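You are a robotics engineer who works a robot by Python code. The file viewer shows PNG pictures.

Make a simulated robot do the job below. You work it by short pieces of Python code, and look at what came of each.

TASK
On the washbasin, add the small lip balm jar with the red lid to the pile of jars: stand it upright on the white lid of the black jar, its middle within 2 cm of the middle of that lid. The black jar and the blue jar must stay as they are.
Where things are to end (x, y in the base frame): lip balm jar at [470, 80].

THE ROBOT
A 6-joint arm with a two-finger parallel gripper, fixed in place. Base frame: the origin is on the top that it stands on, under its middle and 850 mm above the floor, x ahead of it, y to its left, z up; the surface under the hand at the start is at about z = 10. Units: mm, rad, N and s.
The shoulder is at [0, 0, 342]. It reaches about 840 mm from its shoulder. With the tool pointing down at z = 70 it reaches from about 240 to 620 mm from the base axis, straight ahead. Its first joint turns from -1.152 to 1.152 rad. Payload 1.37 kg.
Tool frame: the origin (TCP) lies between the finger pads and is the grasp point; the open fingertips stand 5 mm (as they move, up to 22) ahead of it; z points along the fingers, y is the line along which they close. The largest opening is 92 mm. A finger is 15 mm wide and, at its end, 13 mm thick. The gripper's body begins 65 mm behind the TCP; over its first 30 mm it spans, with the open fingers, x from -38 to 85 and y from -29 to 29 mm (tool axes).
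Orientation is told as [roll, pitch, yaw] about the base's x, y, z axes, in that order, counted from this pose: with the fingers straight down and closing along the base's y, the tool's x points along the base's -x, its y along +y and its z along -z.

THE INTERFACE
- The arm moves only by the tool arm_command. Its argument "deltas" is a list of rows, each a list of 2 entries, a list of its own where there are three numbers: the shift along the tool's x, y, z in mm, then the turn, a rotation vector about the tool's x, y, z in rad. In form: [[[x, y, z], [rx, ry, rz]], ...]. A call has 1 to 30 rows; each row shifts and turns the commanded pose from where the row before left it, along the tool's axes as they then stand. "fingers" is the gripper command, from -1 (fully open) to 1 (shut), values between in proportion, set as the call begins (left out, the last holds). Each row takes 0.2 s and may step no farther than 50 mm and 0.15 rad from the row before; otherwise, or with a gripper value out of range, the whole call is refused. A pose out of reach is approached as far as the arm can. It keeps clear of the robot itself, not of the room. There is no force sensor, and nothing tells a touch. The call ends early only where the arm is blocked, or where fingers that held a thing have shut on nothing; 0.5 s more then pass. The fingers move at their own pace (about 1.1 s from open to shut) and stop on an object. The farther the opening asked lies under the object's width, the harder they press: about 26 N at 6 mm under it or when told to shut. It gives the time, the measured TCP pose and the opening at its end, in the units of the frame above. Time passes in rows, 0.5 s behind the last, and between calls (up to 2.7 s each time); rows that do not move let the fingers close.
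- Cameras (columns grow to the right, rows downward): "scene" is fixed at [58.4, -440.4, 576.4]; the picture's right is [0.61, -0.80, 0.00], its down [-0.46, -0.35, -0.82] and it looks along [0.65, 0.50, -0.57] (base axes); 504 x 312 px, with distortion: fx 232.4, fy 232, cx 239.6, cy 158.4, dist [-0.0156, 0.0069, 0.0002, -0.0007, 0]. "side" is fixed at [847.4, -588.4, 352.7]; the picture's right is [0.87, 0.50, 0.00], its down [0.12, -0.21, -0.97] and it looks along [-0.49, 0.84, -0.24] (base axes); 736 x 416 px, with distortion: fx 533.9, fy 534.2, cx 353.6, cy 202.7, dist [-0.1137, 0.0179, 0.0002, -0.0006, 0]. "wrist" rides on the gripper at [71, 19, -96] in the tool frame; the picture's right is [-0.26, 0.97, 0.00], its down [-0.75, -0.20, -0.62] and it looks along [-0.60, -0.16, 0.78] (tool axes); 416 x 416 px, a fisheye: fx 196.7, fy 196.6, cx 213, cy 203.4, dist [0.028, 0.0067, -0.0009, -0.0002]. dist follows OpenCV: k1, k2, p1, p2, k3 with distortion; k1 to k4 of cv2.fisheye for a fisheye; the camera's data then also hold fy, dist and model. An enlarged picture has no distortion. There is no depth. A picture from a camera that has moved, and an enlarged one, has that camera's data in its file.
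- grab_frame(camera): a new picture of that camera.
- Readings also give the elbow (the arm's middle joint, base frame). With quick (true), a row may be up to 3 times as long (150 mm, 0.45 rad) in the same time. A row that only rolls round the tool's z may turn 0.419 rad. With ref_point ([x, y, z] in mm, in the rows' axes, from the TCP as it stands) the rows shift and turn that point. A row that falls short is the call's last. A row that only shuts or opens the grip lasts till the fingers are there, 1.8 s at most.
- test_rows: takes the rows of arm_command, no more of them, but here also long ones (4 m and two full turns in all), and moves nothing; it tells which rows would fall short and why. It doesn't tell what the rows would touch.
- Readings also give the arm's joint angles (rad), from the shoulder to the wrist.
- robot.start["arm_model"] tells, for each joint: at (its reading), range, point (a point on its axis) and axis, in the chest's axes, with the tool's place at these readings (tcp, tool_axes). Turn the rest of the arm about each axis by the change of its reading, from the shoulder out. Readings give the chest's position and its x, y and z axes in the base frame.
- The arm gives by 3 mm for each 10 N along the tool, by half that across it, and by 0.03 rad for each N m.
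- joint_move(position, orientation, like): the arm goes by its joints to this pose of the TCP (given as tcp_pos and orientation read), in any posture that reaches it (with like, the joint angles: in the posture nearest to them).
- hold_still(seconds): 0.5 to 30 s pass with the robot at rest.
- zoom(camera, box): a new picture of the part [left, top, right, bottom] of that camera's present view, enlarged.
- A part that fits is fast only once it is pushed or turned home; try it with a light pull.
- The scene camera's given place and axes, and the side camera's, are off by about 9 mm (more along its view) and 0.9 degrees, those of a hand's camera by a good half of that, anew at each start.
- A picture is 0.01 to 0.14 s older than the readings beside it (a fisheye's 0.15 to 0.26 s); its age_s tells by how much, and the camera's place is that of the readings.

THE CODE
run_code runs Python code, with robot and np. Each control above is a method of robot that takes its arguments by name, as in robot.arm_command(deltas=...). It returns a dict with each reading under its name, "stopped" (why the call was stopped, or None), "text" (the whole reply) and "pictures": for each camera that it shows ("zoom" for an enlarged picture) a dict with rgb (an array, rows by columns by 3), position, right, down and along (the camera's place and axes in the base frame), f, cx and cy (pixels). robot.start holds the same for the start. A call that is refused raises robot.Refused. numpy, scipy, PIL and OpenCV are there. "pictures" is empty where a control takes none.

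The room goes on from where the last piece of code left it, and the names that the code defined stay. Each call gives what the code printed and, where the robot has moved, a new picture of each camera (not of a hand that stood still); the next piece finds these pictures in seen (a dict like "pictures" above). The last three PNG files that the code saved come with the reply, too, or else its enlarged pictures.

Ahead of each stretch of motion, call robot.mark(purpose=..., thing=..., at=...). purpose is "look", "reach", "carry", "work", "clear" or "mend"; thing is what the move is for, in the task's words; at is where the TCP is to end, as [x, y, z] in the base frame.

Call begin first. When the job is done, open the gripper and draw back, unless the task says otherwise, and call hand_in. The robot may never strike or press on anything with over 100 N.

Request:
begin()

```text
The code runs in /workdir/runs/start0.
time: 0.0
tcp_pos: [357.5, 84.0, 312.1]
orientation: [0.001, 0.001, -0.001]
grip_width: 91.8
joint angles: [-0.229, 0.312, 0.0, 2.0, 0.0, 0.829, 0.23]
elbow: [136.7, 31.9, 673.3]
chest position: [-0.4, 0.2, 342.3]
chest axes: [[1.0, 0.0, 0.0], [0.0, 1.0, 0.0], [0.0, 0.0, 1.0]]
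at 0 s; pictures: scene, wrist, side
```

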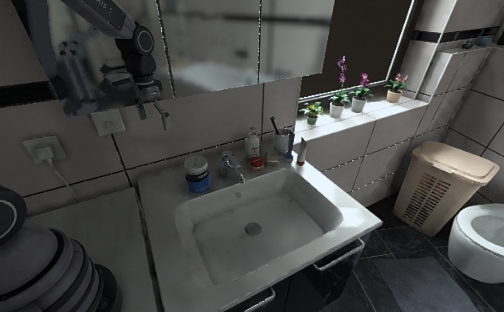

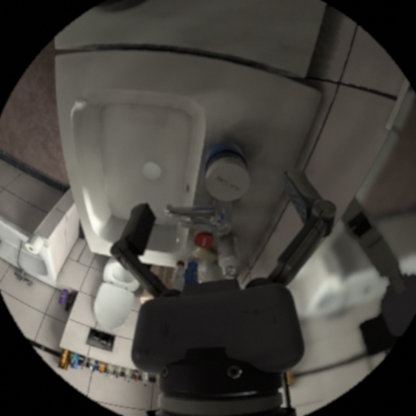

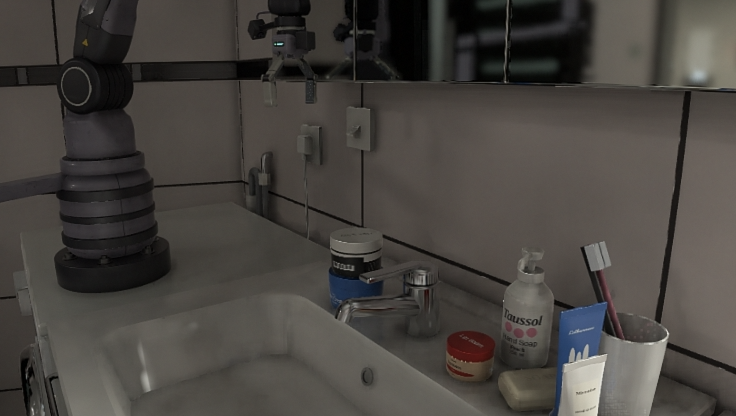

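```python
from PIL import Image
import json
print(robot.start.keys())
print(robot.start['text'])
print(robot.start['arm_model'])
for k,v in robot.start['pictures'].items():
    print(k,{a:b for a,b in v.items() if a!='rgb'})
Z={}
Z['s1']=robot.zoom(camera='scene',box=[170,110,320,210])['pictures']['zoom']
Z['d1']=robot.zoom(camera='side',box=[300,200,620,416])['pictures']['zoom']
Z['w1']=robot.zoom(camera='wrist',box=[150,130,290,290])['pictures']['zoom']
for k,v in Z.items():
    print(k,v['rgb'].shape,{a:b for a,b in v.items() if a!='rgb'})
```

```text
dict_keys(['stopped', 'text', 'time', 'tcp_pos', 'orientation', 'grip_width', 'joint angles', 'elbow', 'chest position', 'chest axes', 'pictures', 'arm_model'])
time: 0.0
tcp_pos: [357.5, 84.0, 312.1]
orientation: [0.001, 0.001, -0.001]
grip_width: 91.8
joint angles: [-0.229, 0.312, 0.0, 2.0, 0.0, 0.829, 0.23]
elbow: [136.7, 31.9, 673.3]
chest position: [-0.4, 0.2, 342.3]
chest axes: [[1.0, 0.0, 0.0], [0.0, 1.0, 0.0], [0.0, 0.0, 1.0]]
{'at': [-0.22951, 0.31259, 0.0, 2.00015, 0.0, 0.82886, 0.22951], 'range': [[-1.11701, 1.11701], [-1.46608, 2.05949], [0.0, 0.0], [0.03491, 2.56563], [-2.86234, 2.86234], [-2.00713, 2.00713], [-3.00197, 3.00197]], 'point': [[0.0, 0.0, -122.0], [0.0, 0.0, 0.0], [32.2, 7.5, 102.3], [135.6, 31.7, 331.7], [220.3, 51.5, 293.2], [357.8, 83.6, 163.8], [357.8, 83.6, 95.8]], 'axis': [[0.0, 0.0, -1.0], [-0.2275, 0.9738, 0.0], [0.0, 0.0, 0.0], [-0.2275, 0.9738, 0.0], [0.7178, 0.1677, -0.6758], [-0.2275, 0.9738, 0.0], [-0.0001, -0.0001, -1.0]], 'slides': [False, False, False, False, False, False, False], 'tcp': [357.7, 83.6, -30.2], 'tool_axes': [[-1.0, 0.0, 0.0001], [0.0, 1.0, -0.0001], [-0.0001, -0.0001, -1.0]]}
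scene {'position': array([  58.4, -440.4,  576.4]), 'right': array([ 0.6053, -0.796 ,  0.    ]), 'down': array([-0.4573, -0.3477, -0.8185]), 'along': array([ 0.6515,  0.4954, -0.5745]), 'f': 232.4, 'cx': 239.6, 'cy': 158.4, 'fy': 232.0, 'dist': array([-0.0156,  0.0069,  0.0002, -0.0007,  0.    ]), 'model': 'radial', 'age_s': 0.046}
wrist {'position': array([285.8, 103.3, 408. ]), 'right': array([0.2623, 0.965 , 0.0016]), 'down': array([ 0.7521, -0.2055,  0.6263]), 'along': array([ 0.6046, -0.1631, -0.7797]), 'f': 196.7, 'cx': 213.0, 'cy': 203.4, 'fy': 196.6, 'dist': array([ 0.028 ,  0.0067, -0.0009, -0.0002]), 'model': 'fisheye', 'age_s': 0.218}
side {'position': array([ 847.4, -588.4,  352.7]), 'right': array([0.8652, 0.5014, 0.    ]), 'down': array([ 0.1192, -0.2056, -0.9713]), 'along': array([-0.487 ,  0.8404, -0.2377]), 'f': 533.9, 'cx': 353.6, 'cy': 202.7, 'fy': 534.2, 'dist': array([-0.1137,  0.0179,  0.0002, -0.0006,  0.    ]), 'model': 'radial', 'age_s': 0.052}
s1 (313, 504, 3) {'position': array([  58.4, -440.4,  576.4]), 'right': array([ 0.6053, -0.796 ,  0.    ]), 'down': array([-0.4573, -0.3477, -0.8185]), 'along': array([ 0.6515,  0.4954, -0.5745]), 'f': 723.1, 'cx': 234.9, 'cy': 151.3, 'age_s': 0.046}
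d1 (416, 736, 3) {'position': array([ 847.4, -588.4,  352.7]), 'right': array([0.8652, 0.5014, 0.    ]), 'down': array([ 0.1192, -0.2056, -0.9713]), 'along': array([-0.487 ,  0.8404, -0.2377]), 'f': 979.8, 'cx': 161.1, 'cy': 5.1, 'age_s': 0.052}
w1 (416, 416, 3) {'position': array([285.8, 103.3, 408. ]), 'right': array([0.2623, 0.965 , 0.0016]), 'down': array([ 0.7521, -0.2055,  0.6263]), 'along': array([ 0.6046, -0.1631, -0.7797]), 'f': 460.3, 'cx': 188.0, 'cy': 188.7, 'age_s': 0.218}
at 0 s; pictures: 002_zoom.png, 003_zoom.png, 004_zoom.png
```

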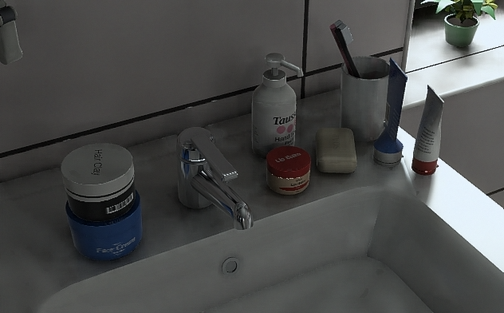

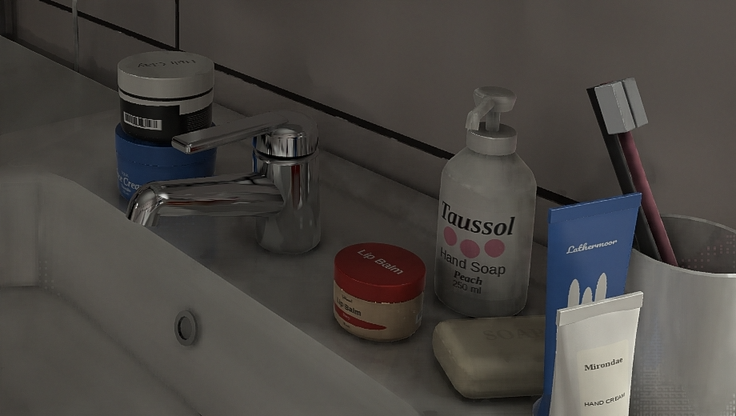

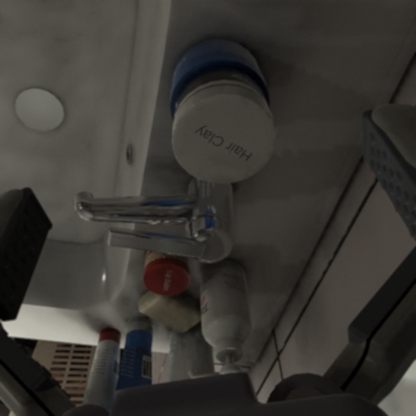

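```python
import cv2
def zz(cam,box,name=None,g=1.0,up=2):
    p=robot.zoom(camera=cam,box=box)['pictures']['zoom']
    if name:
        save(p,name,g,up)
    return p
def save(p,name,g=1.0,up=2):
    im=p['rgb'].astype(float)/255
    im=(np.clip(im,0,1)**g*255).astype(np.uint8)
    im=cv2.resize(im,None,fx=up,fy=up,interpolation=cv2.INTER_CUBIC)
    Image.fromarray(im).save(name)
Z['s2']=zz('scene',[232,135,292,175],'s2.png',0.7)
Z['d2']=zz('side',[430,310,550,400],'d2.png',0.7)
Z['w2']=zz('wrist',[175,210,245,280],'w2.png',0.7)
for k in ['s2','d2','w2']:
    v=Z[k];print(k,v['rgb'].shape,{a:b for a,b in v.items() if a!='rgb'})
```

```text
s2 (313, 504, 3) {'position': array([  58.4, -440.4,  576.4]), 'right': array([ 0.6053, -0.796 ,  0.    ]), 'down': array([-0.4573, -0.3477, -0.8185]), 'along': array([ 0.6515,  0.4954, -0.5745]), 'f': 1811.4, 'cx': 77.1, 'cy': 183.0, 'age_s': 0.046}
d2 (416, 736, 3) {'position': array([ 847.4, -588.4,  352.7]), 'right': array([0.8652, 0.5014, 0.    ]), 'down': array([ 0.1192, -0.2056, -0.9713]), 'along': array([-0.487 ,  0.8404, -0.2377]), 'f': 2322.0, 'cx': -240.8, 'cy': -469.6, 'age_s': 0.052}
w2 (416, 416, 3) {'position': array([285.8, 103.3, 408. ]), 'right': array([0.2623, 0.965 , 0.0016]), 'down': array([ 0.7521, -0.2055,  0.6263]), 'along': array([ 0.6046, -0.1631, -0.7797]), 'f': 1095.5, 'cx': 225.6, 'cy': -37.3, 'age_s': 0.218}
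at 0 s; pictures: s2.png, d2.png, w2.png
```

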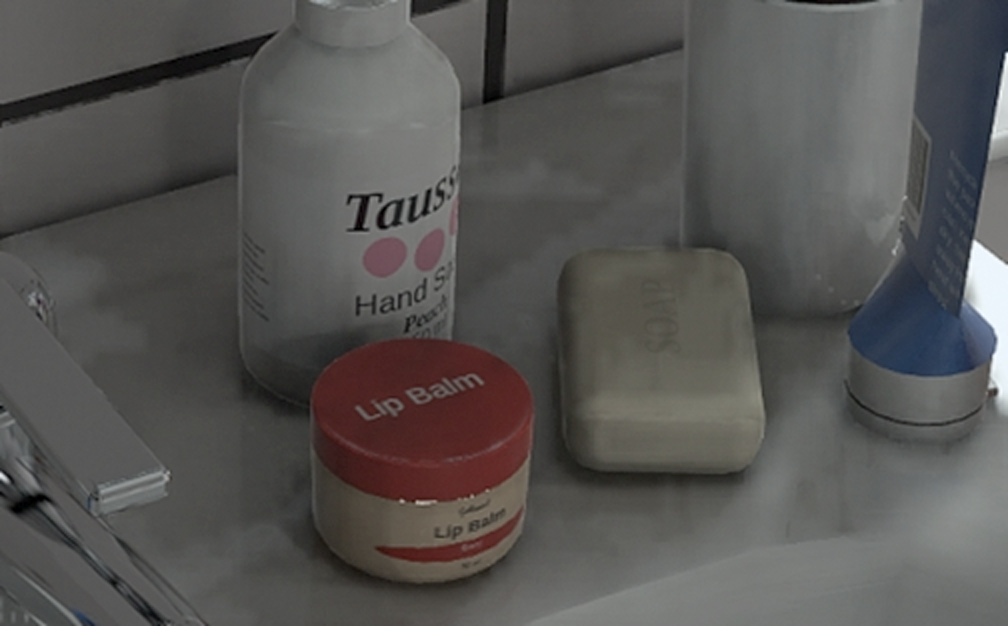

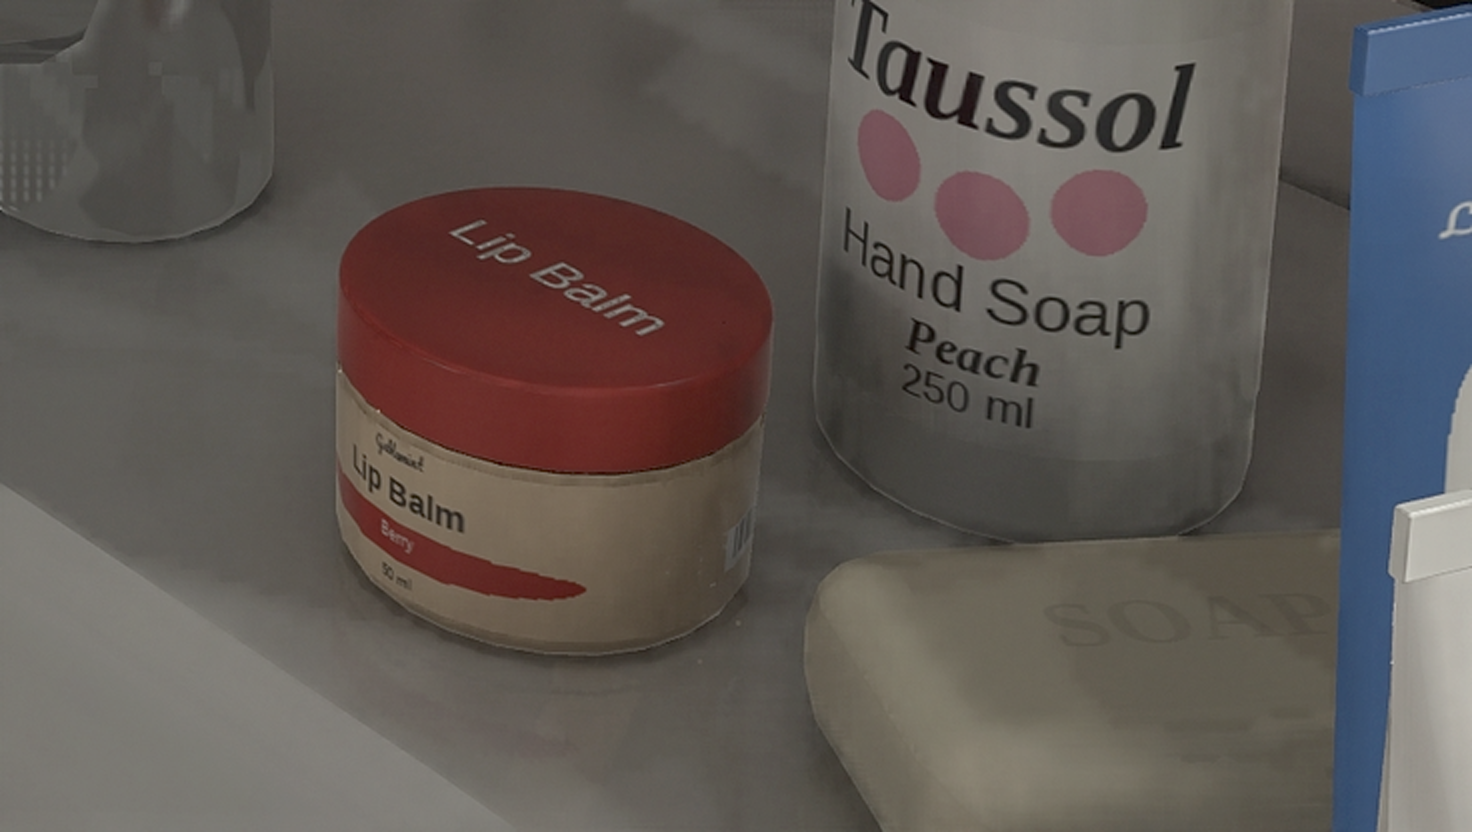

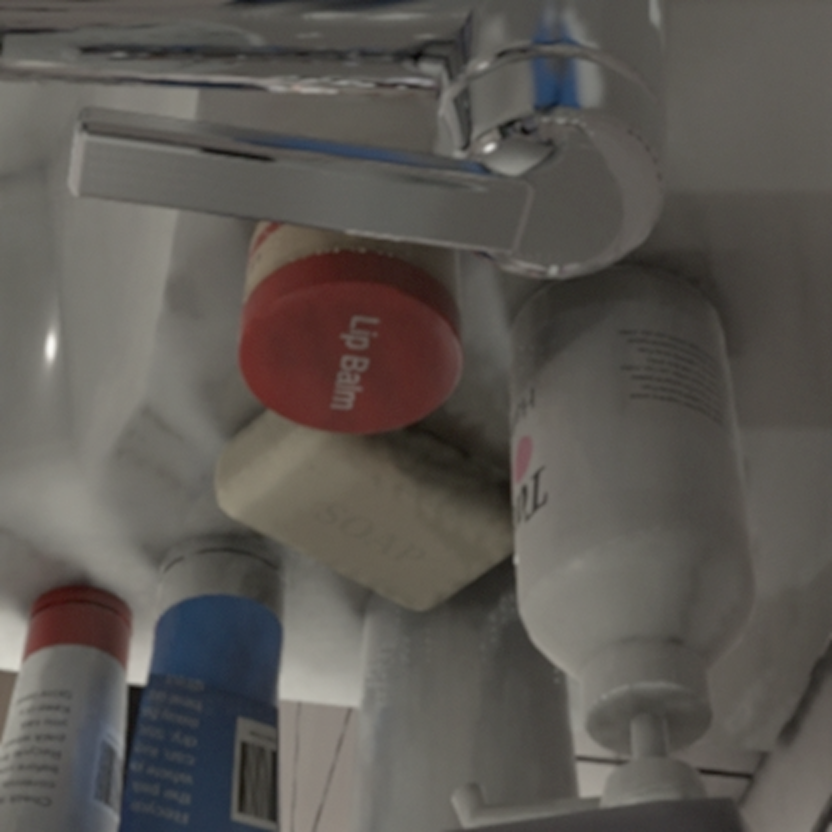

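```python
Z['s3']=zz('scene',[175,148,245,196],'s3.png',0.7)
Z['d3']=zz('side',[315,220,450,340],'d3.png',0.7)
Z['w3']=zz('wrist',[192,138,262,208],'w3.png',0.7)
```

```text
at 0 s; pictures: s3.png, d3.png, w3.png
```

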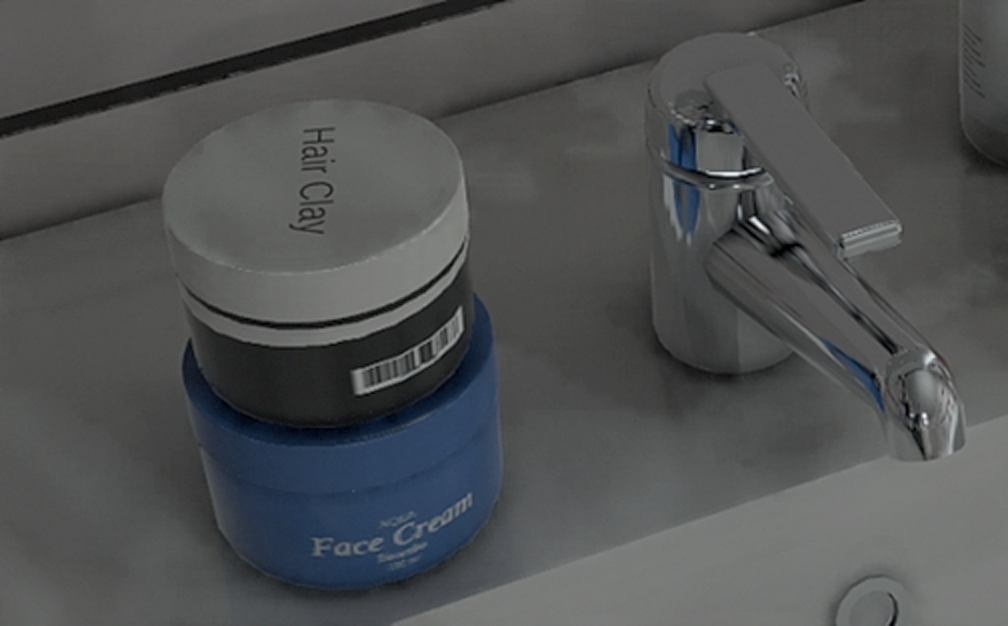

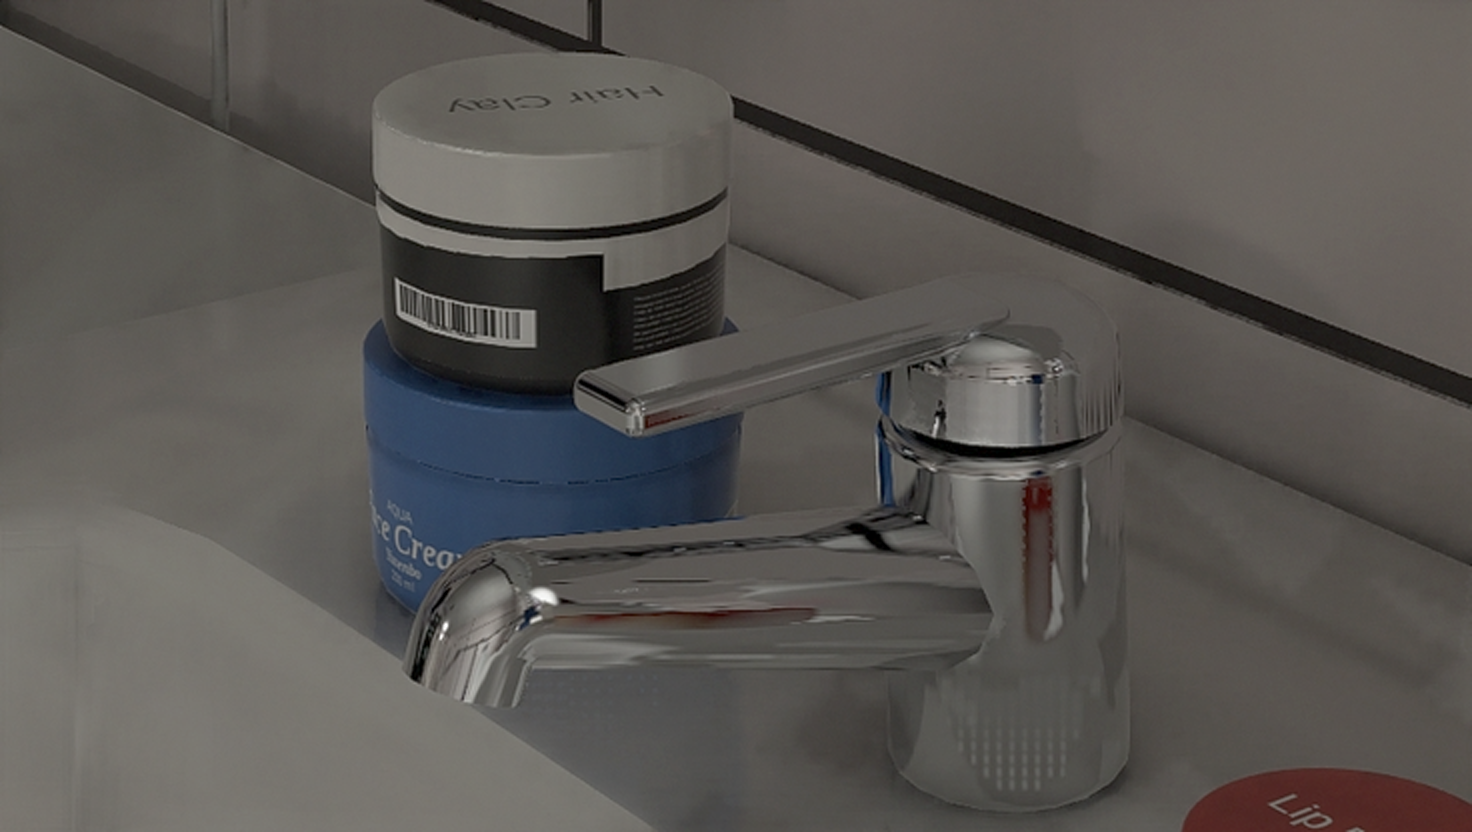

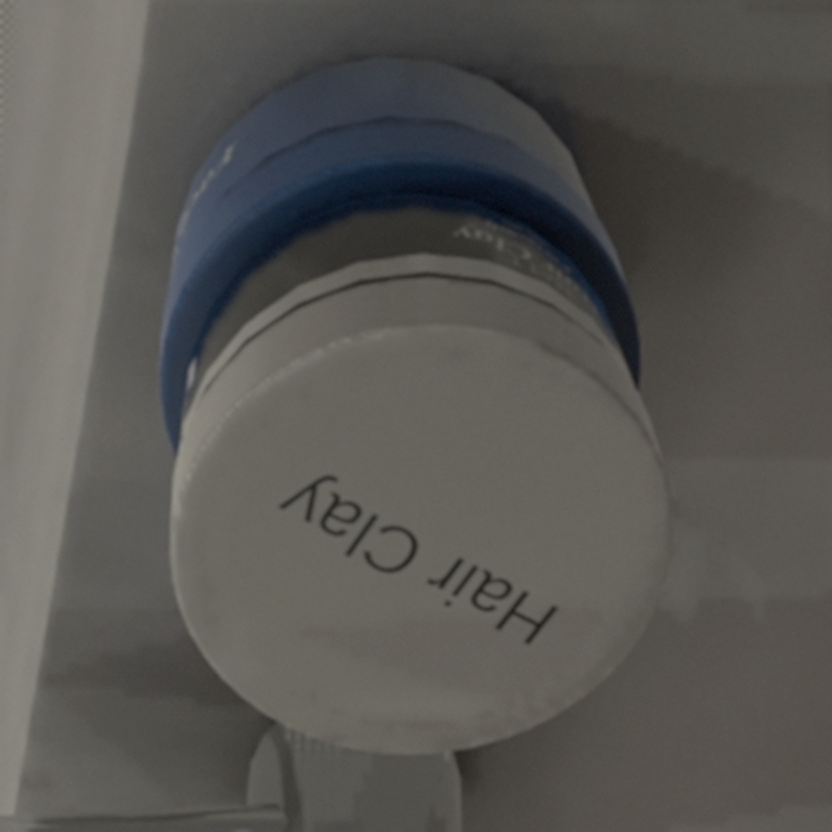

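```python
def ray(p,u,v,up=2):
    u=(u+0.5)/up-0.5; v=(v+0.5)/up-0.5
    d=p['along']+p['right']*(u-p['cx'])/p['f']+p['down']*(v-p['cy'])/p['f']
    return np.array(p['position'],float),d/np.linalg.norm(d)
def tri(rs):
    A=np.zeros((3,3));b=np.zeros(3)
    for o,d in rs:
        M=np.eye(3)-np.outer(d,d);A+=M;b+=M@o
    x=np.linalg.solve(A,b)
    return x,[round(float(np.linalg.norm(np.cross(x-o,d))),1) for o,d in rs]
def onz(r,z):
    o,d=r;return o+d*(z-o[2])/d[2]
def proj(p,X,up=2):
    d=np.array(X,float)-p['position']
    u=p['f']*(d@p['right'])/(d@p['along'])+p['cx'];v=p['f']*(d@p['down'])/(d@p['along'])+p['cy']
    return np.stack([(u+.5)*up-.5,(v+.5)*up-.5],-1)
np.set_printoptions(precision=1,suppress=True)
lb=[ray(Z['s2'],421,399),ray(Z['d2'],556,285),ray(Z['w2'],351,357)]
hc=[ray(Z['s3'],314,185),ray(Z['d3'],553,103),ray(Z['w3'],420,540)]
for n,rs in (('lb',lb),('hc',hc)):
    print(n,tri(rs),tri(rs[:2]),tri(rs[1:]),tri([rs[0],rs[2]]))
Z['s4']=zz('scene',[110,70,210,140],'s4.png',0.6)
Z['d4']=zz('side',[220,0,400,120],'d4.png',0.6)
Z['d5']=zz('side',[480,230,700,416],'d5.png',0.7)
```

```text
lb (array([689.8, -38. ,  47.4]), [6.6, 4.2, 5.8]) (array([687.2, -45.2,  50.8]), [3.1, 3.1]) (array([687.1, -32.8,  49.4]), [2.5, 2.5]) (array([703.3, -36.7,  35.9]), [1.4, 1.4])
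hc (array([473.7,  73.3, 113.9]), [7.3, 5.5, 7.2]) (array([473.1,  62.9, 117.9]), [2.2, 2.2]) (array([469.2,  78.7, 116.7]), [3.7, 3.7]) (array([485.2,  79. ,  99.8]), [1.4, 1.4])
at 0 s; pictures: s4.png, d4.png, d5.png
```

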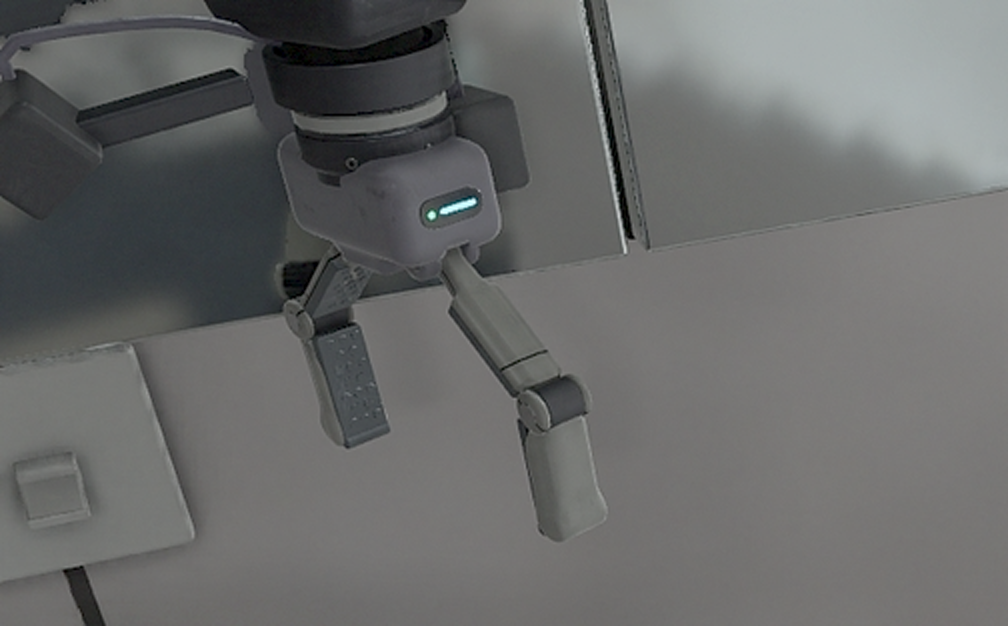

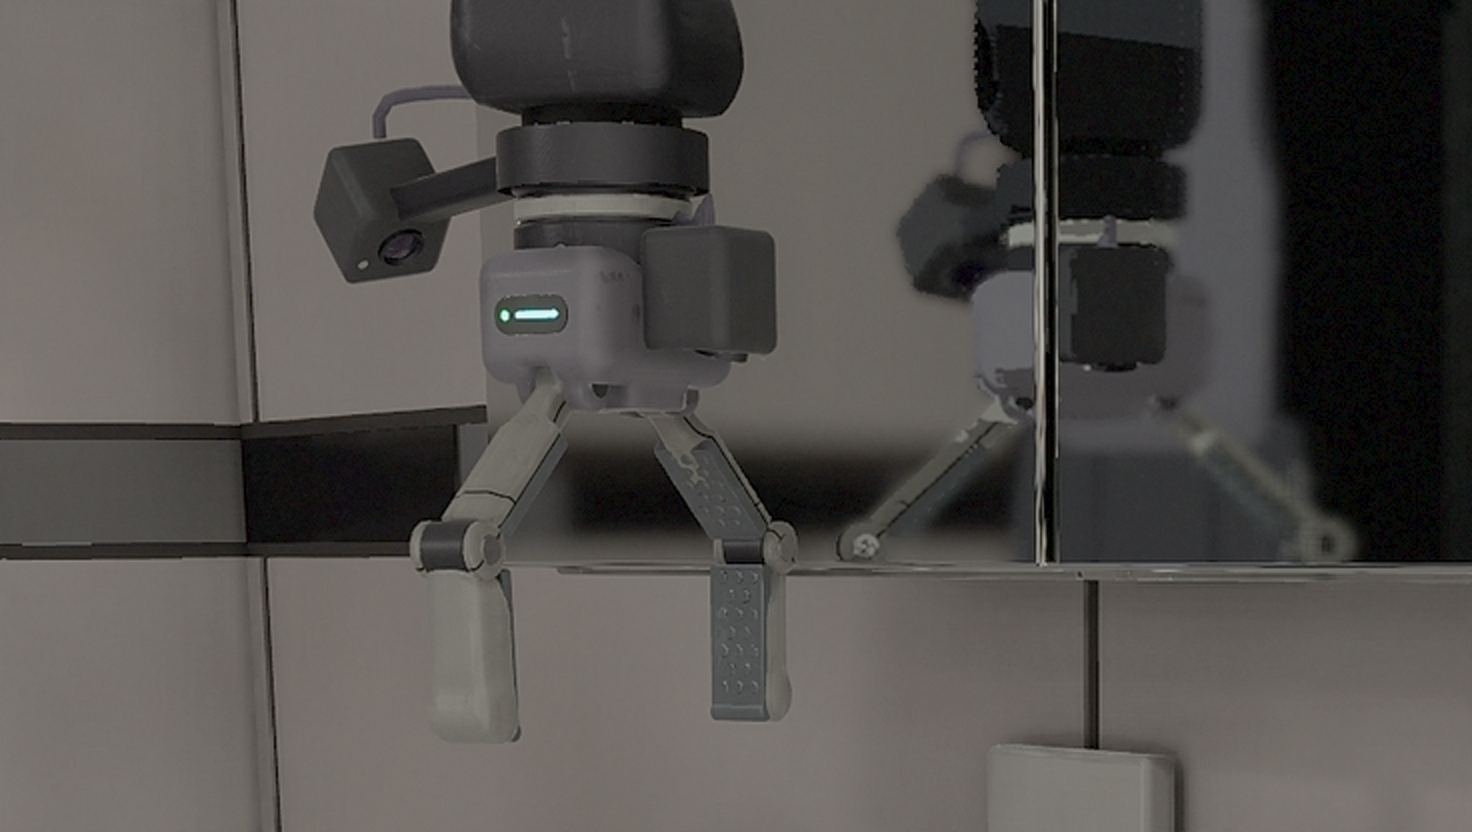

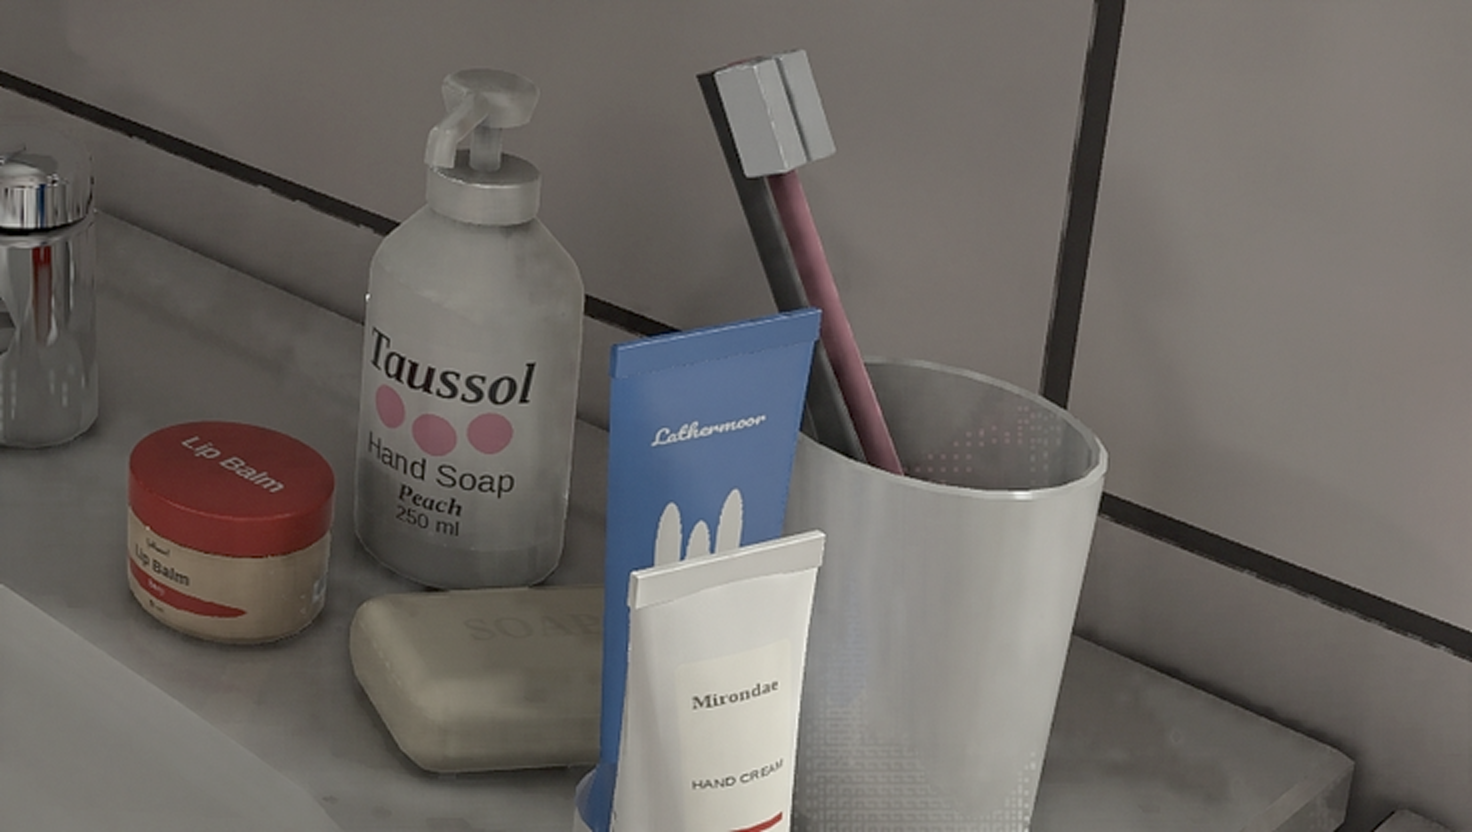

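```python
Z['s5']=zz('scene',[225,110,325,175],'s5.png',0.7)
Z['d6']=zz('side',[20,150,260,310],'d6.png',0.6)
Z['w4']=zz('wrist',[100,120,340,360],'w4.png',0.6,up=3)
for k,X in (('s4',0),('d4',0)):
    for y in (-45.9,45.9):
        print(k,y,proj(Z[k],[357.5-7.5,84+y,307.1]),proj(Z[k],[357.5+7.5,84+y,307.1]))
print(proj(Z['d4'],[285.8,103.3,408]))
for y in (-45.9,45.9):
    print('w4',y,proj(Z['w4'],[357.5-7.5,84+y,307.1],3),proj(Z['w4'],[357.5+7.5,84+y,307.1],3))
print(proj(Z['d6'],[0,0,0]),proj(Z['d6'],[0,0,100]))
```

```text
s4 -45.9 [488.6 507.9] [532.1 488.6]
s4 45.9 [301.3 423.5] [344.6 407. ]
d4 -45.9 [503.4 728.7] [558.3 730.7]
d4 45.9 [742.9 709.3] [794.9 711. ]
[445.8 272.7]
w4 -45.9 [323.5 382.8] [360.1 440.7]
w4 45.9 [836.2 265.4] [839.3 339.1]
[668.2 595.9] [639.4 338.3]
at 0 s; pictures: s5.png, d6.png, w4.png
```

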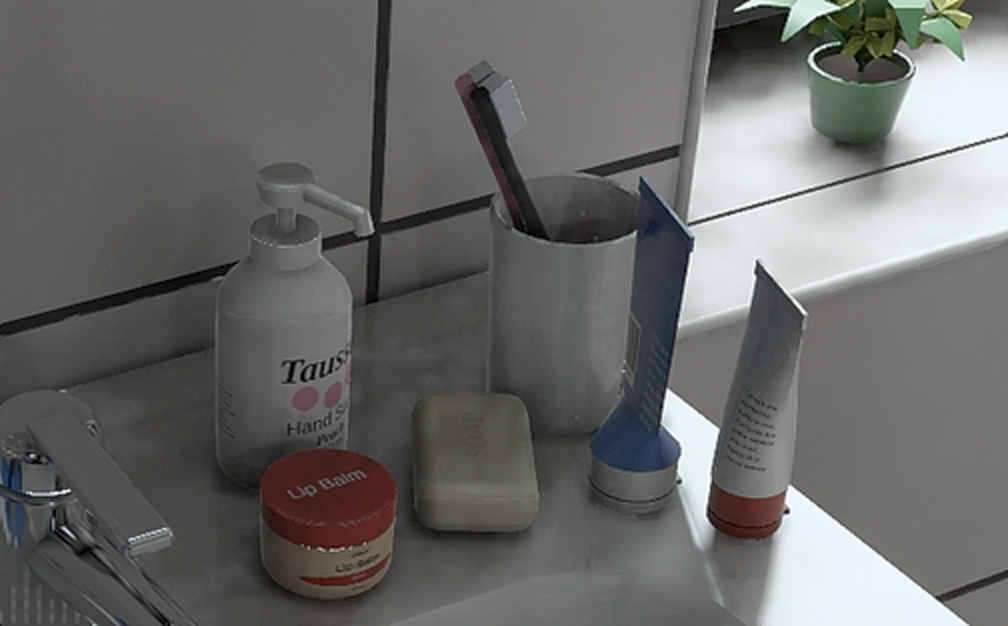

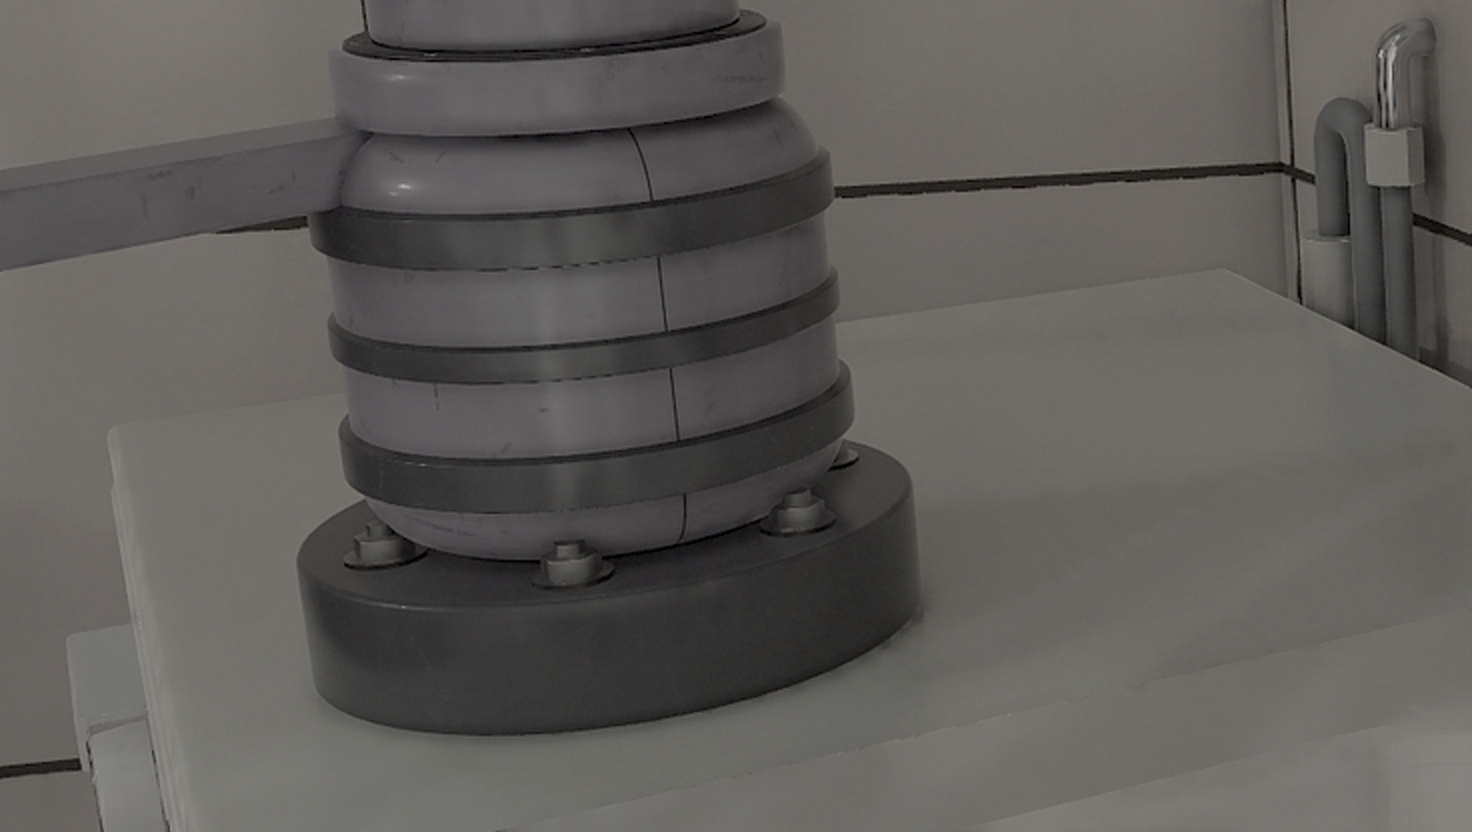

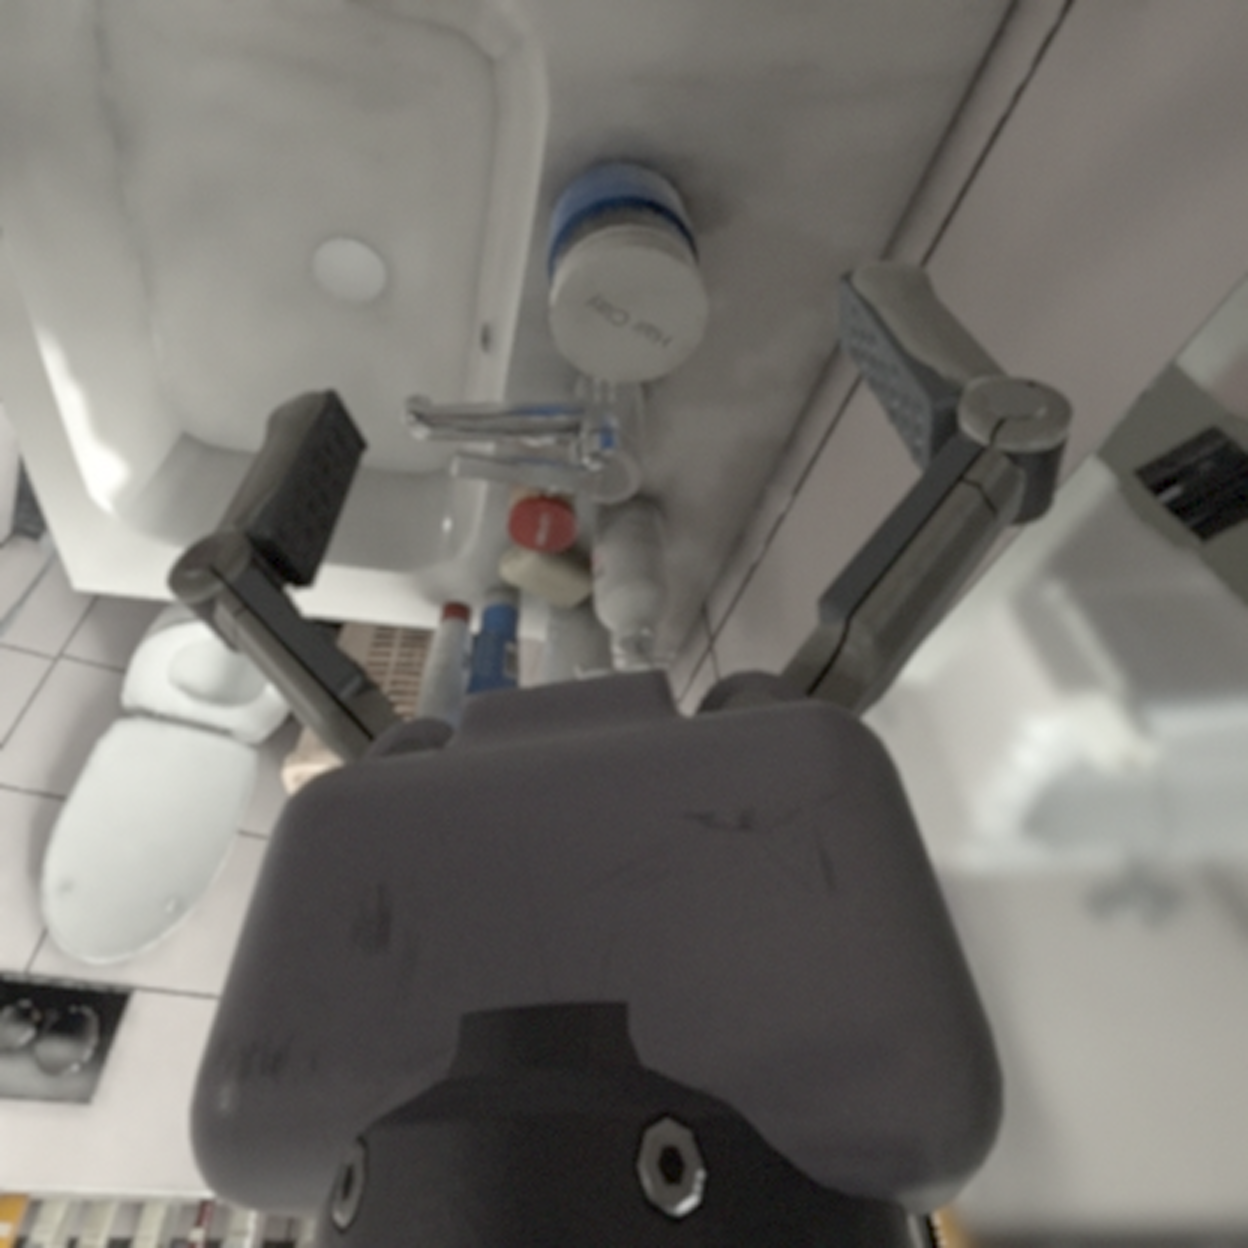

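```python
from scipy.optimize import least_squares
from scipy.spatial.transform import Rotation as Rot
UP={k:2 for k in Z};UP.update(s1=1,d1=1,w1=1,w4=3)
R0=np.diag([-1.,1,-1])
def Rtool(o): return Rot.from_euler('xyz',o).as_matrix()@R0
def camfix(p,c,kind):
    q=dict(p)
    A=np.stack([p['right'],p['down'],p['along']],1)
    A2=A@Rot.from_rotvec(c[3:]).as_matrix()
    q['position']=p['position']+A@c[:3]
    q['right'],q['down'],q['along']=A2.T
    return q
obs={
'lb':[('s2',421,399),('d2',556,285),('w2',351,357)],
'hc':[('s3',314,185),('d3',553,103),('w3',420,541)],
'lbL':[('s2',362,421),('d2',450,234),('w2',351,317)],
'lbm':[('s2',484,384),('d2',648,337),('w2',333,409)],
'hcH':[('s3',304,129),('d3',663,86),('w3',557,607)],
'hcy':[('s3',323,235),('d3',448,111),('w3',281,507)],
'bt1':[('s5',642,177),('d5',820,309)],
'bt2':[('s5',693,238),('d5',613,346)],
'wt1':[('s5',758,260),('d5',823,532)],
'wt2':[('s5',806,314),('d5',632,573)],
'pump':[('s5',286,175),('d5',491,82)],
'noz':[('s5',365,233),('d5',438,163),('w2',466,792)],
'over':[('s1',231,266),('d1',186,327),('w1',130,153)],
'lev1':[('s3',840,236),('d3',580,374),('w2',82,130)],
'lev2':[('s3',897,220),('d3',637,399),('w2',76,195)],
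'fa':[('s4',346,447),('d4',712,719),('w4',842,277)],
'fb':[('s4',389,431),('d4',768,720),('w4',843,348)],
'fc':[('s4',539,533),('w4',331,390)],
'fd':[('d4',520,740),('w4',368,446)],
}
known={'fa':[350,129.9,307.1],'fb':[365,129.9,307.1],'fc':[350,38.1,307.1],'fd':[365,38.1,307.1]}
names=list(obs)
X0=np.array([tri([ray(Z[k],u,v,UP[k]) for k,u,v in obs[n]])[0] for n in names])
basebot=[(320,700),(400,728),(500,736),(600,728),(700,711),(800,683),(900,635)]
basetop=[(298,568),(330,592),(400,605),(700,582),(850,537),(913,490),(880,450),(340,513)]
lbbot={'d2':[(365,580),(420,622),(500,648),(580,655),(660,645),(720,612)],'s2':[(330,547),(380,577),(430,584),(480,571),(515,545)]}
blbot={'s3':[(230,548),(280,580),(340,590),(400,580),(460,550),(490,515)],'w3':[(250,120),(320,72),(390,57),(460,68),(530,108)]}
ci={'s':0,'d':1,'w':2}
def cams(x): return {k:camfix(Z[k],x[6*ci[k[0]]:6*ci[k[0]]+6],0) for k in Z}
def res(x,verbose=False):
    C=cams(x);X=x[18:18+3*len(names)].reshape(-1,3);e=x[18+3*len(names):]
    r=[]
    for i,s in enumerate((1,1,.55)):
        r+=list(x[6*i:6*i+3]/(np.array([5,5,8])*s))+list(x[6*i+3:6*i+6]/(0.009*s))
    for n,P in zip(names,X):
        for k,u,v in obs[n]:
            o,d=ray(C[k],u,v,UP[k]);err=np.cross(P-o,d);r+=list(err/0.6)
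            if verbose: print(n,k,round(np.linalg.norm(err),2),end='; ')
        if n in known: r+=list((P-known[n])/1.2)
    Rb,hb,zs,rl,rb,bx,by=e
    for u,v in basebot: r.append((np.linalg.norm(onz(ray(C['d6'],u,v),0)[:2])-Rb)/2)
    for u,v in basetop: r.append((np.linalg.norm(onz(ray(C['d6'],u,v),hb)[:2])-Rb)/2)
    for k in lbbot:
        for u,v in lbbot[k]: r.append((np.linalg.norm(onz(ray(C[k],u,v),zs)[:2]-X[0,:2])-rl)/1)
    for k in blbot:
        for u,v in blbot[k]: r.append((np.linalg.norm(onz(ray(C[k],u,v),zs)[:2]-[bx,by])-rb)/1)
    r.append((zs-11)/4)
    r+=list((X[1,:2]-[470,80])/4)
    return np.array(r)
x0=np.r_[np.zeros(18),X0.ravel(),100,40,10,25,38,470,80]
sol=least_squares(res,x0,x_scale='jac',loss='soft_l1')
res(sol.x,True);print()
x=sol.x
for i in range(3): print(x[6*i:6*i+3],np.degrees(x[6*i+3:6*i+6]))
PT=dict(zip(names,x[18:18+3*len(names)].reshape(-1,3)))
for n in names: print(n,PT[n])
print(x[-7:])
C=cams(x)
```

```text
lb s2 0.4; lb d2 0.22; lb w2 0.39; hc s3 0.68; hc d3 0.25; hc w3 1.53; lbL s2 1.19; lbL d2 0.42; lbL w2 0.84; lbm s2 0.57; lbm d2 0.07; lbm w2 0.7; hcH s3 0.23; hcH d3 0.83; hcH w3 1.04; hcy s3 0.32; hcy d3 0.43; hcy w3 0.55; bt1 s5 0.13; bt1 d5 0.13; bt2 s5 0.02; bt2 d5 0.02; wt1 s5 0.24; wt1 d5 0.25; wt2 s5 0.03; wt2 d5 0.03; pump s5 0.4; pump d5 0.42; noz s5 0.15; noz d5 0.1; noz w2 0.13; over s1 0.72; over d1 0.38; over w1 0.51; lev1 s3 0.77; lev1 d3 0.4; lev1 w2 0.3; lev2 s3 0.15; lev2 d3 0.1; lev2 w2 0.15; fa s4 0.15; fa d4 0.19; fa w4 0.15; fb s4 0.07; fb d4 0.45; fb w4 0.21; fc s4 0.18; fc w4 0.16; fd d4 0.33; fd w4 0.25; 
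[-13.2  -1.1   2.6] [ 0.4 -0.2  0.5]
[-1.2  1.6 13.6] [0.4 0.4 0.4]
[-1.4 -0.2 -1.8] [ 0.5  0.1 -0.2]
lb [683.  -29.7  51. ]
hc [469.4  80.8 119.1]
lbL [666.6 -24.1  52. ]
lbm [698.  -38.9  52. ]
hcH [485.3  99.8 120.4]
hcy [455.   61.7 120.5]
bt1 [824.  -87.  151.2]
bt2 [ 788.6 -127.3  151.3]
wt1 [ 830.6 -139.1  126.5]
wt2 [ 800.7 -173.   126.9]
pump [733.5  28.6 154.1]
noz [729.  -13.2 142.9]
over [551.3 -37.6 -28.5]
lev1 [541.4 -37.6 111. ]
lev2 [556.6 -44.7 111.2]
fa [350.3 130.3 307.2]
fb [365.5 130.4 307. ]
fc [350.2  37.6 306.9]
fd [364.8  38.  307.1]
[101.6  44.4  12.3  25.1  38.9 470.6  80.6]
at 0 s; pictures: none, as the robot has not moved
```

```python
def rad(k,u,v,c):
    o,d=ray(C[k],u,v,UP[k]);n=np.array([-d[1],d[0]]);n/=np.linalg.norm(n);return abs((np.array(c[:2])-o[:2])@n)
print('lid r',rad('d2',339,280,PT['lb']),rad('d2',773,320,PT['lb']),rad('s2',310,410,PT['lb']),rad('s2',534,405,PT['lb']),rad('w2',239,350,PT['lb']),rad('w2',463,350,PT['lb']))
print('body r',rad('d2',336,500,PT['lb']),rad('d2',753,550,PT['lb']))
print('bottle r',rad('d2',815,400,PT['pump']),rad('d2',1255,440,PT['pump']),rad('s2',239,300,PT['pump']),rad('s2',458,200,PT['pump']))
print('hc r',rad('d3',373,110,PT['hc']),rad('d3',733,110,PT['hc']),rad('s3',163,210,PT['hc']),rad('s3',467,185,PT['hc']))
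for z in (30,35,40):
    print(z,'soap s',[onz(ray(C['s2'],u,v),z)[:2] for u,v in [(562,255),(740,252),(765,420),(565,420)]])
    print(z,'soap w',[onz(ray(C['w2'],u,v),z)[:2] for u,v in [(218,505),(420,612),(510,558)]])
    print(z,'soap d',[onz(ray(C['d2'],u,v),z)[:2] for u,v in [(830,560),(1330,533)]])
print('tap',tri([ray(C['s3'],725,80),ray(C['d3'],1000,312),ray(C['w2'],565,195)]))
print('spout',tri([ray(C['s3'],927,455),ray(C['d3'],462,700)]))
print('brush',tri([ray(C['s5'],478,70),ray(C['d5'],745,62)]))
print('cup',tri([ray(C['s5'],572,207),ray(C['d5'],940,425)]))
print('wall',[onz(ray(C['s3'],u,v),12) for u,v in [(0,240),(860,0)]],[onz(ray(C['s2'],u,v),12) for u,v in [(0,238),(680,52)]])
# mirror cabinet door gap lower corner
print('cab',tri([ray(C['s4'],637,250),ray(C['d4'],1045,565)]))
Z['s6']=zz('scene',[0,0,340,210],'s6.png',0.6);UP['s6']=2
Z['d7']=zz('side',[200,0,736,300],'d7.png',0.6);UP['d7']=2
```

```text
lid r 27.698560728244697 27.741354659441466 27.949400484128745 28.06659015816044 27.662806697651504 27.66436689331536
body r 26.97478202879021 27.034412257818225
bottle r 28.4011965238869 29.087535472519857 28.3182374308242 29.715012777819144
hc r 38.71434492117095 38.79825912711773 38.125989654838165 39.92282567007879
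30 soap s [array([789.4,  -6.2]), array([819.9, -45.1]), array([753.5, -90. ]), array([722.9, -48.4])]
30 soap w [array([755.8, -90.9]), array([819.2, -50. ]), array([800.7, -18.2])]
30 soap d [array([723.5, -43.2]), array([777. ,  -6.3])]
35 soap s [array([782.7, -10.1]), array([812.8, -48.6]), array([747.1, -93.1]), array([716.7, -51.9])]
35 soap w [array([749.6, -88.3]), array([812.1, -48. ]), array([793.9, -16.6])]
35 soap d [array([725.4, -51.6]), array([778. , -15.3])]
40 soap s [array([775.9, -14. ]), array([805.8, -52.1]), array([740.7, -96.2]), array([710.6, -55.4])]
40 soap w [array([743.4, -85.8]), array([805.1, -46. ]), array([787.1, -15. ])]
40 soap d [array([727.2, -60. ]), array([779. , -24.3])]
tap (array([589.3,  43.1, 103.7]), [1.7, 1.2, 1.3])
spout (array([535.1, -69.9,  59.2]), [0.3, 0.3])
brush (array([800.7, -20.1, 186.3]), [2.8, 2.8])
cup (array([849.6, -44.9, 112.3]), [0.4, 0.4])
wall [array([488.3, 258. ,  12. ]), array([760.9, 126.4,  12. ])] [array([725.5, 143. ,  12. ]), array([934.9,  39.7,  12. ])]
cab (array([453. , 109. , 342.9]), [0.4, 0.4])
at 0 s; pictures: s6.png, d7.png
```

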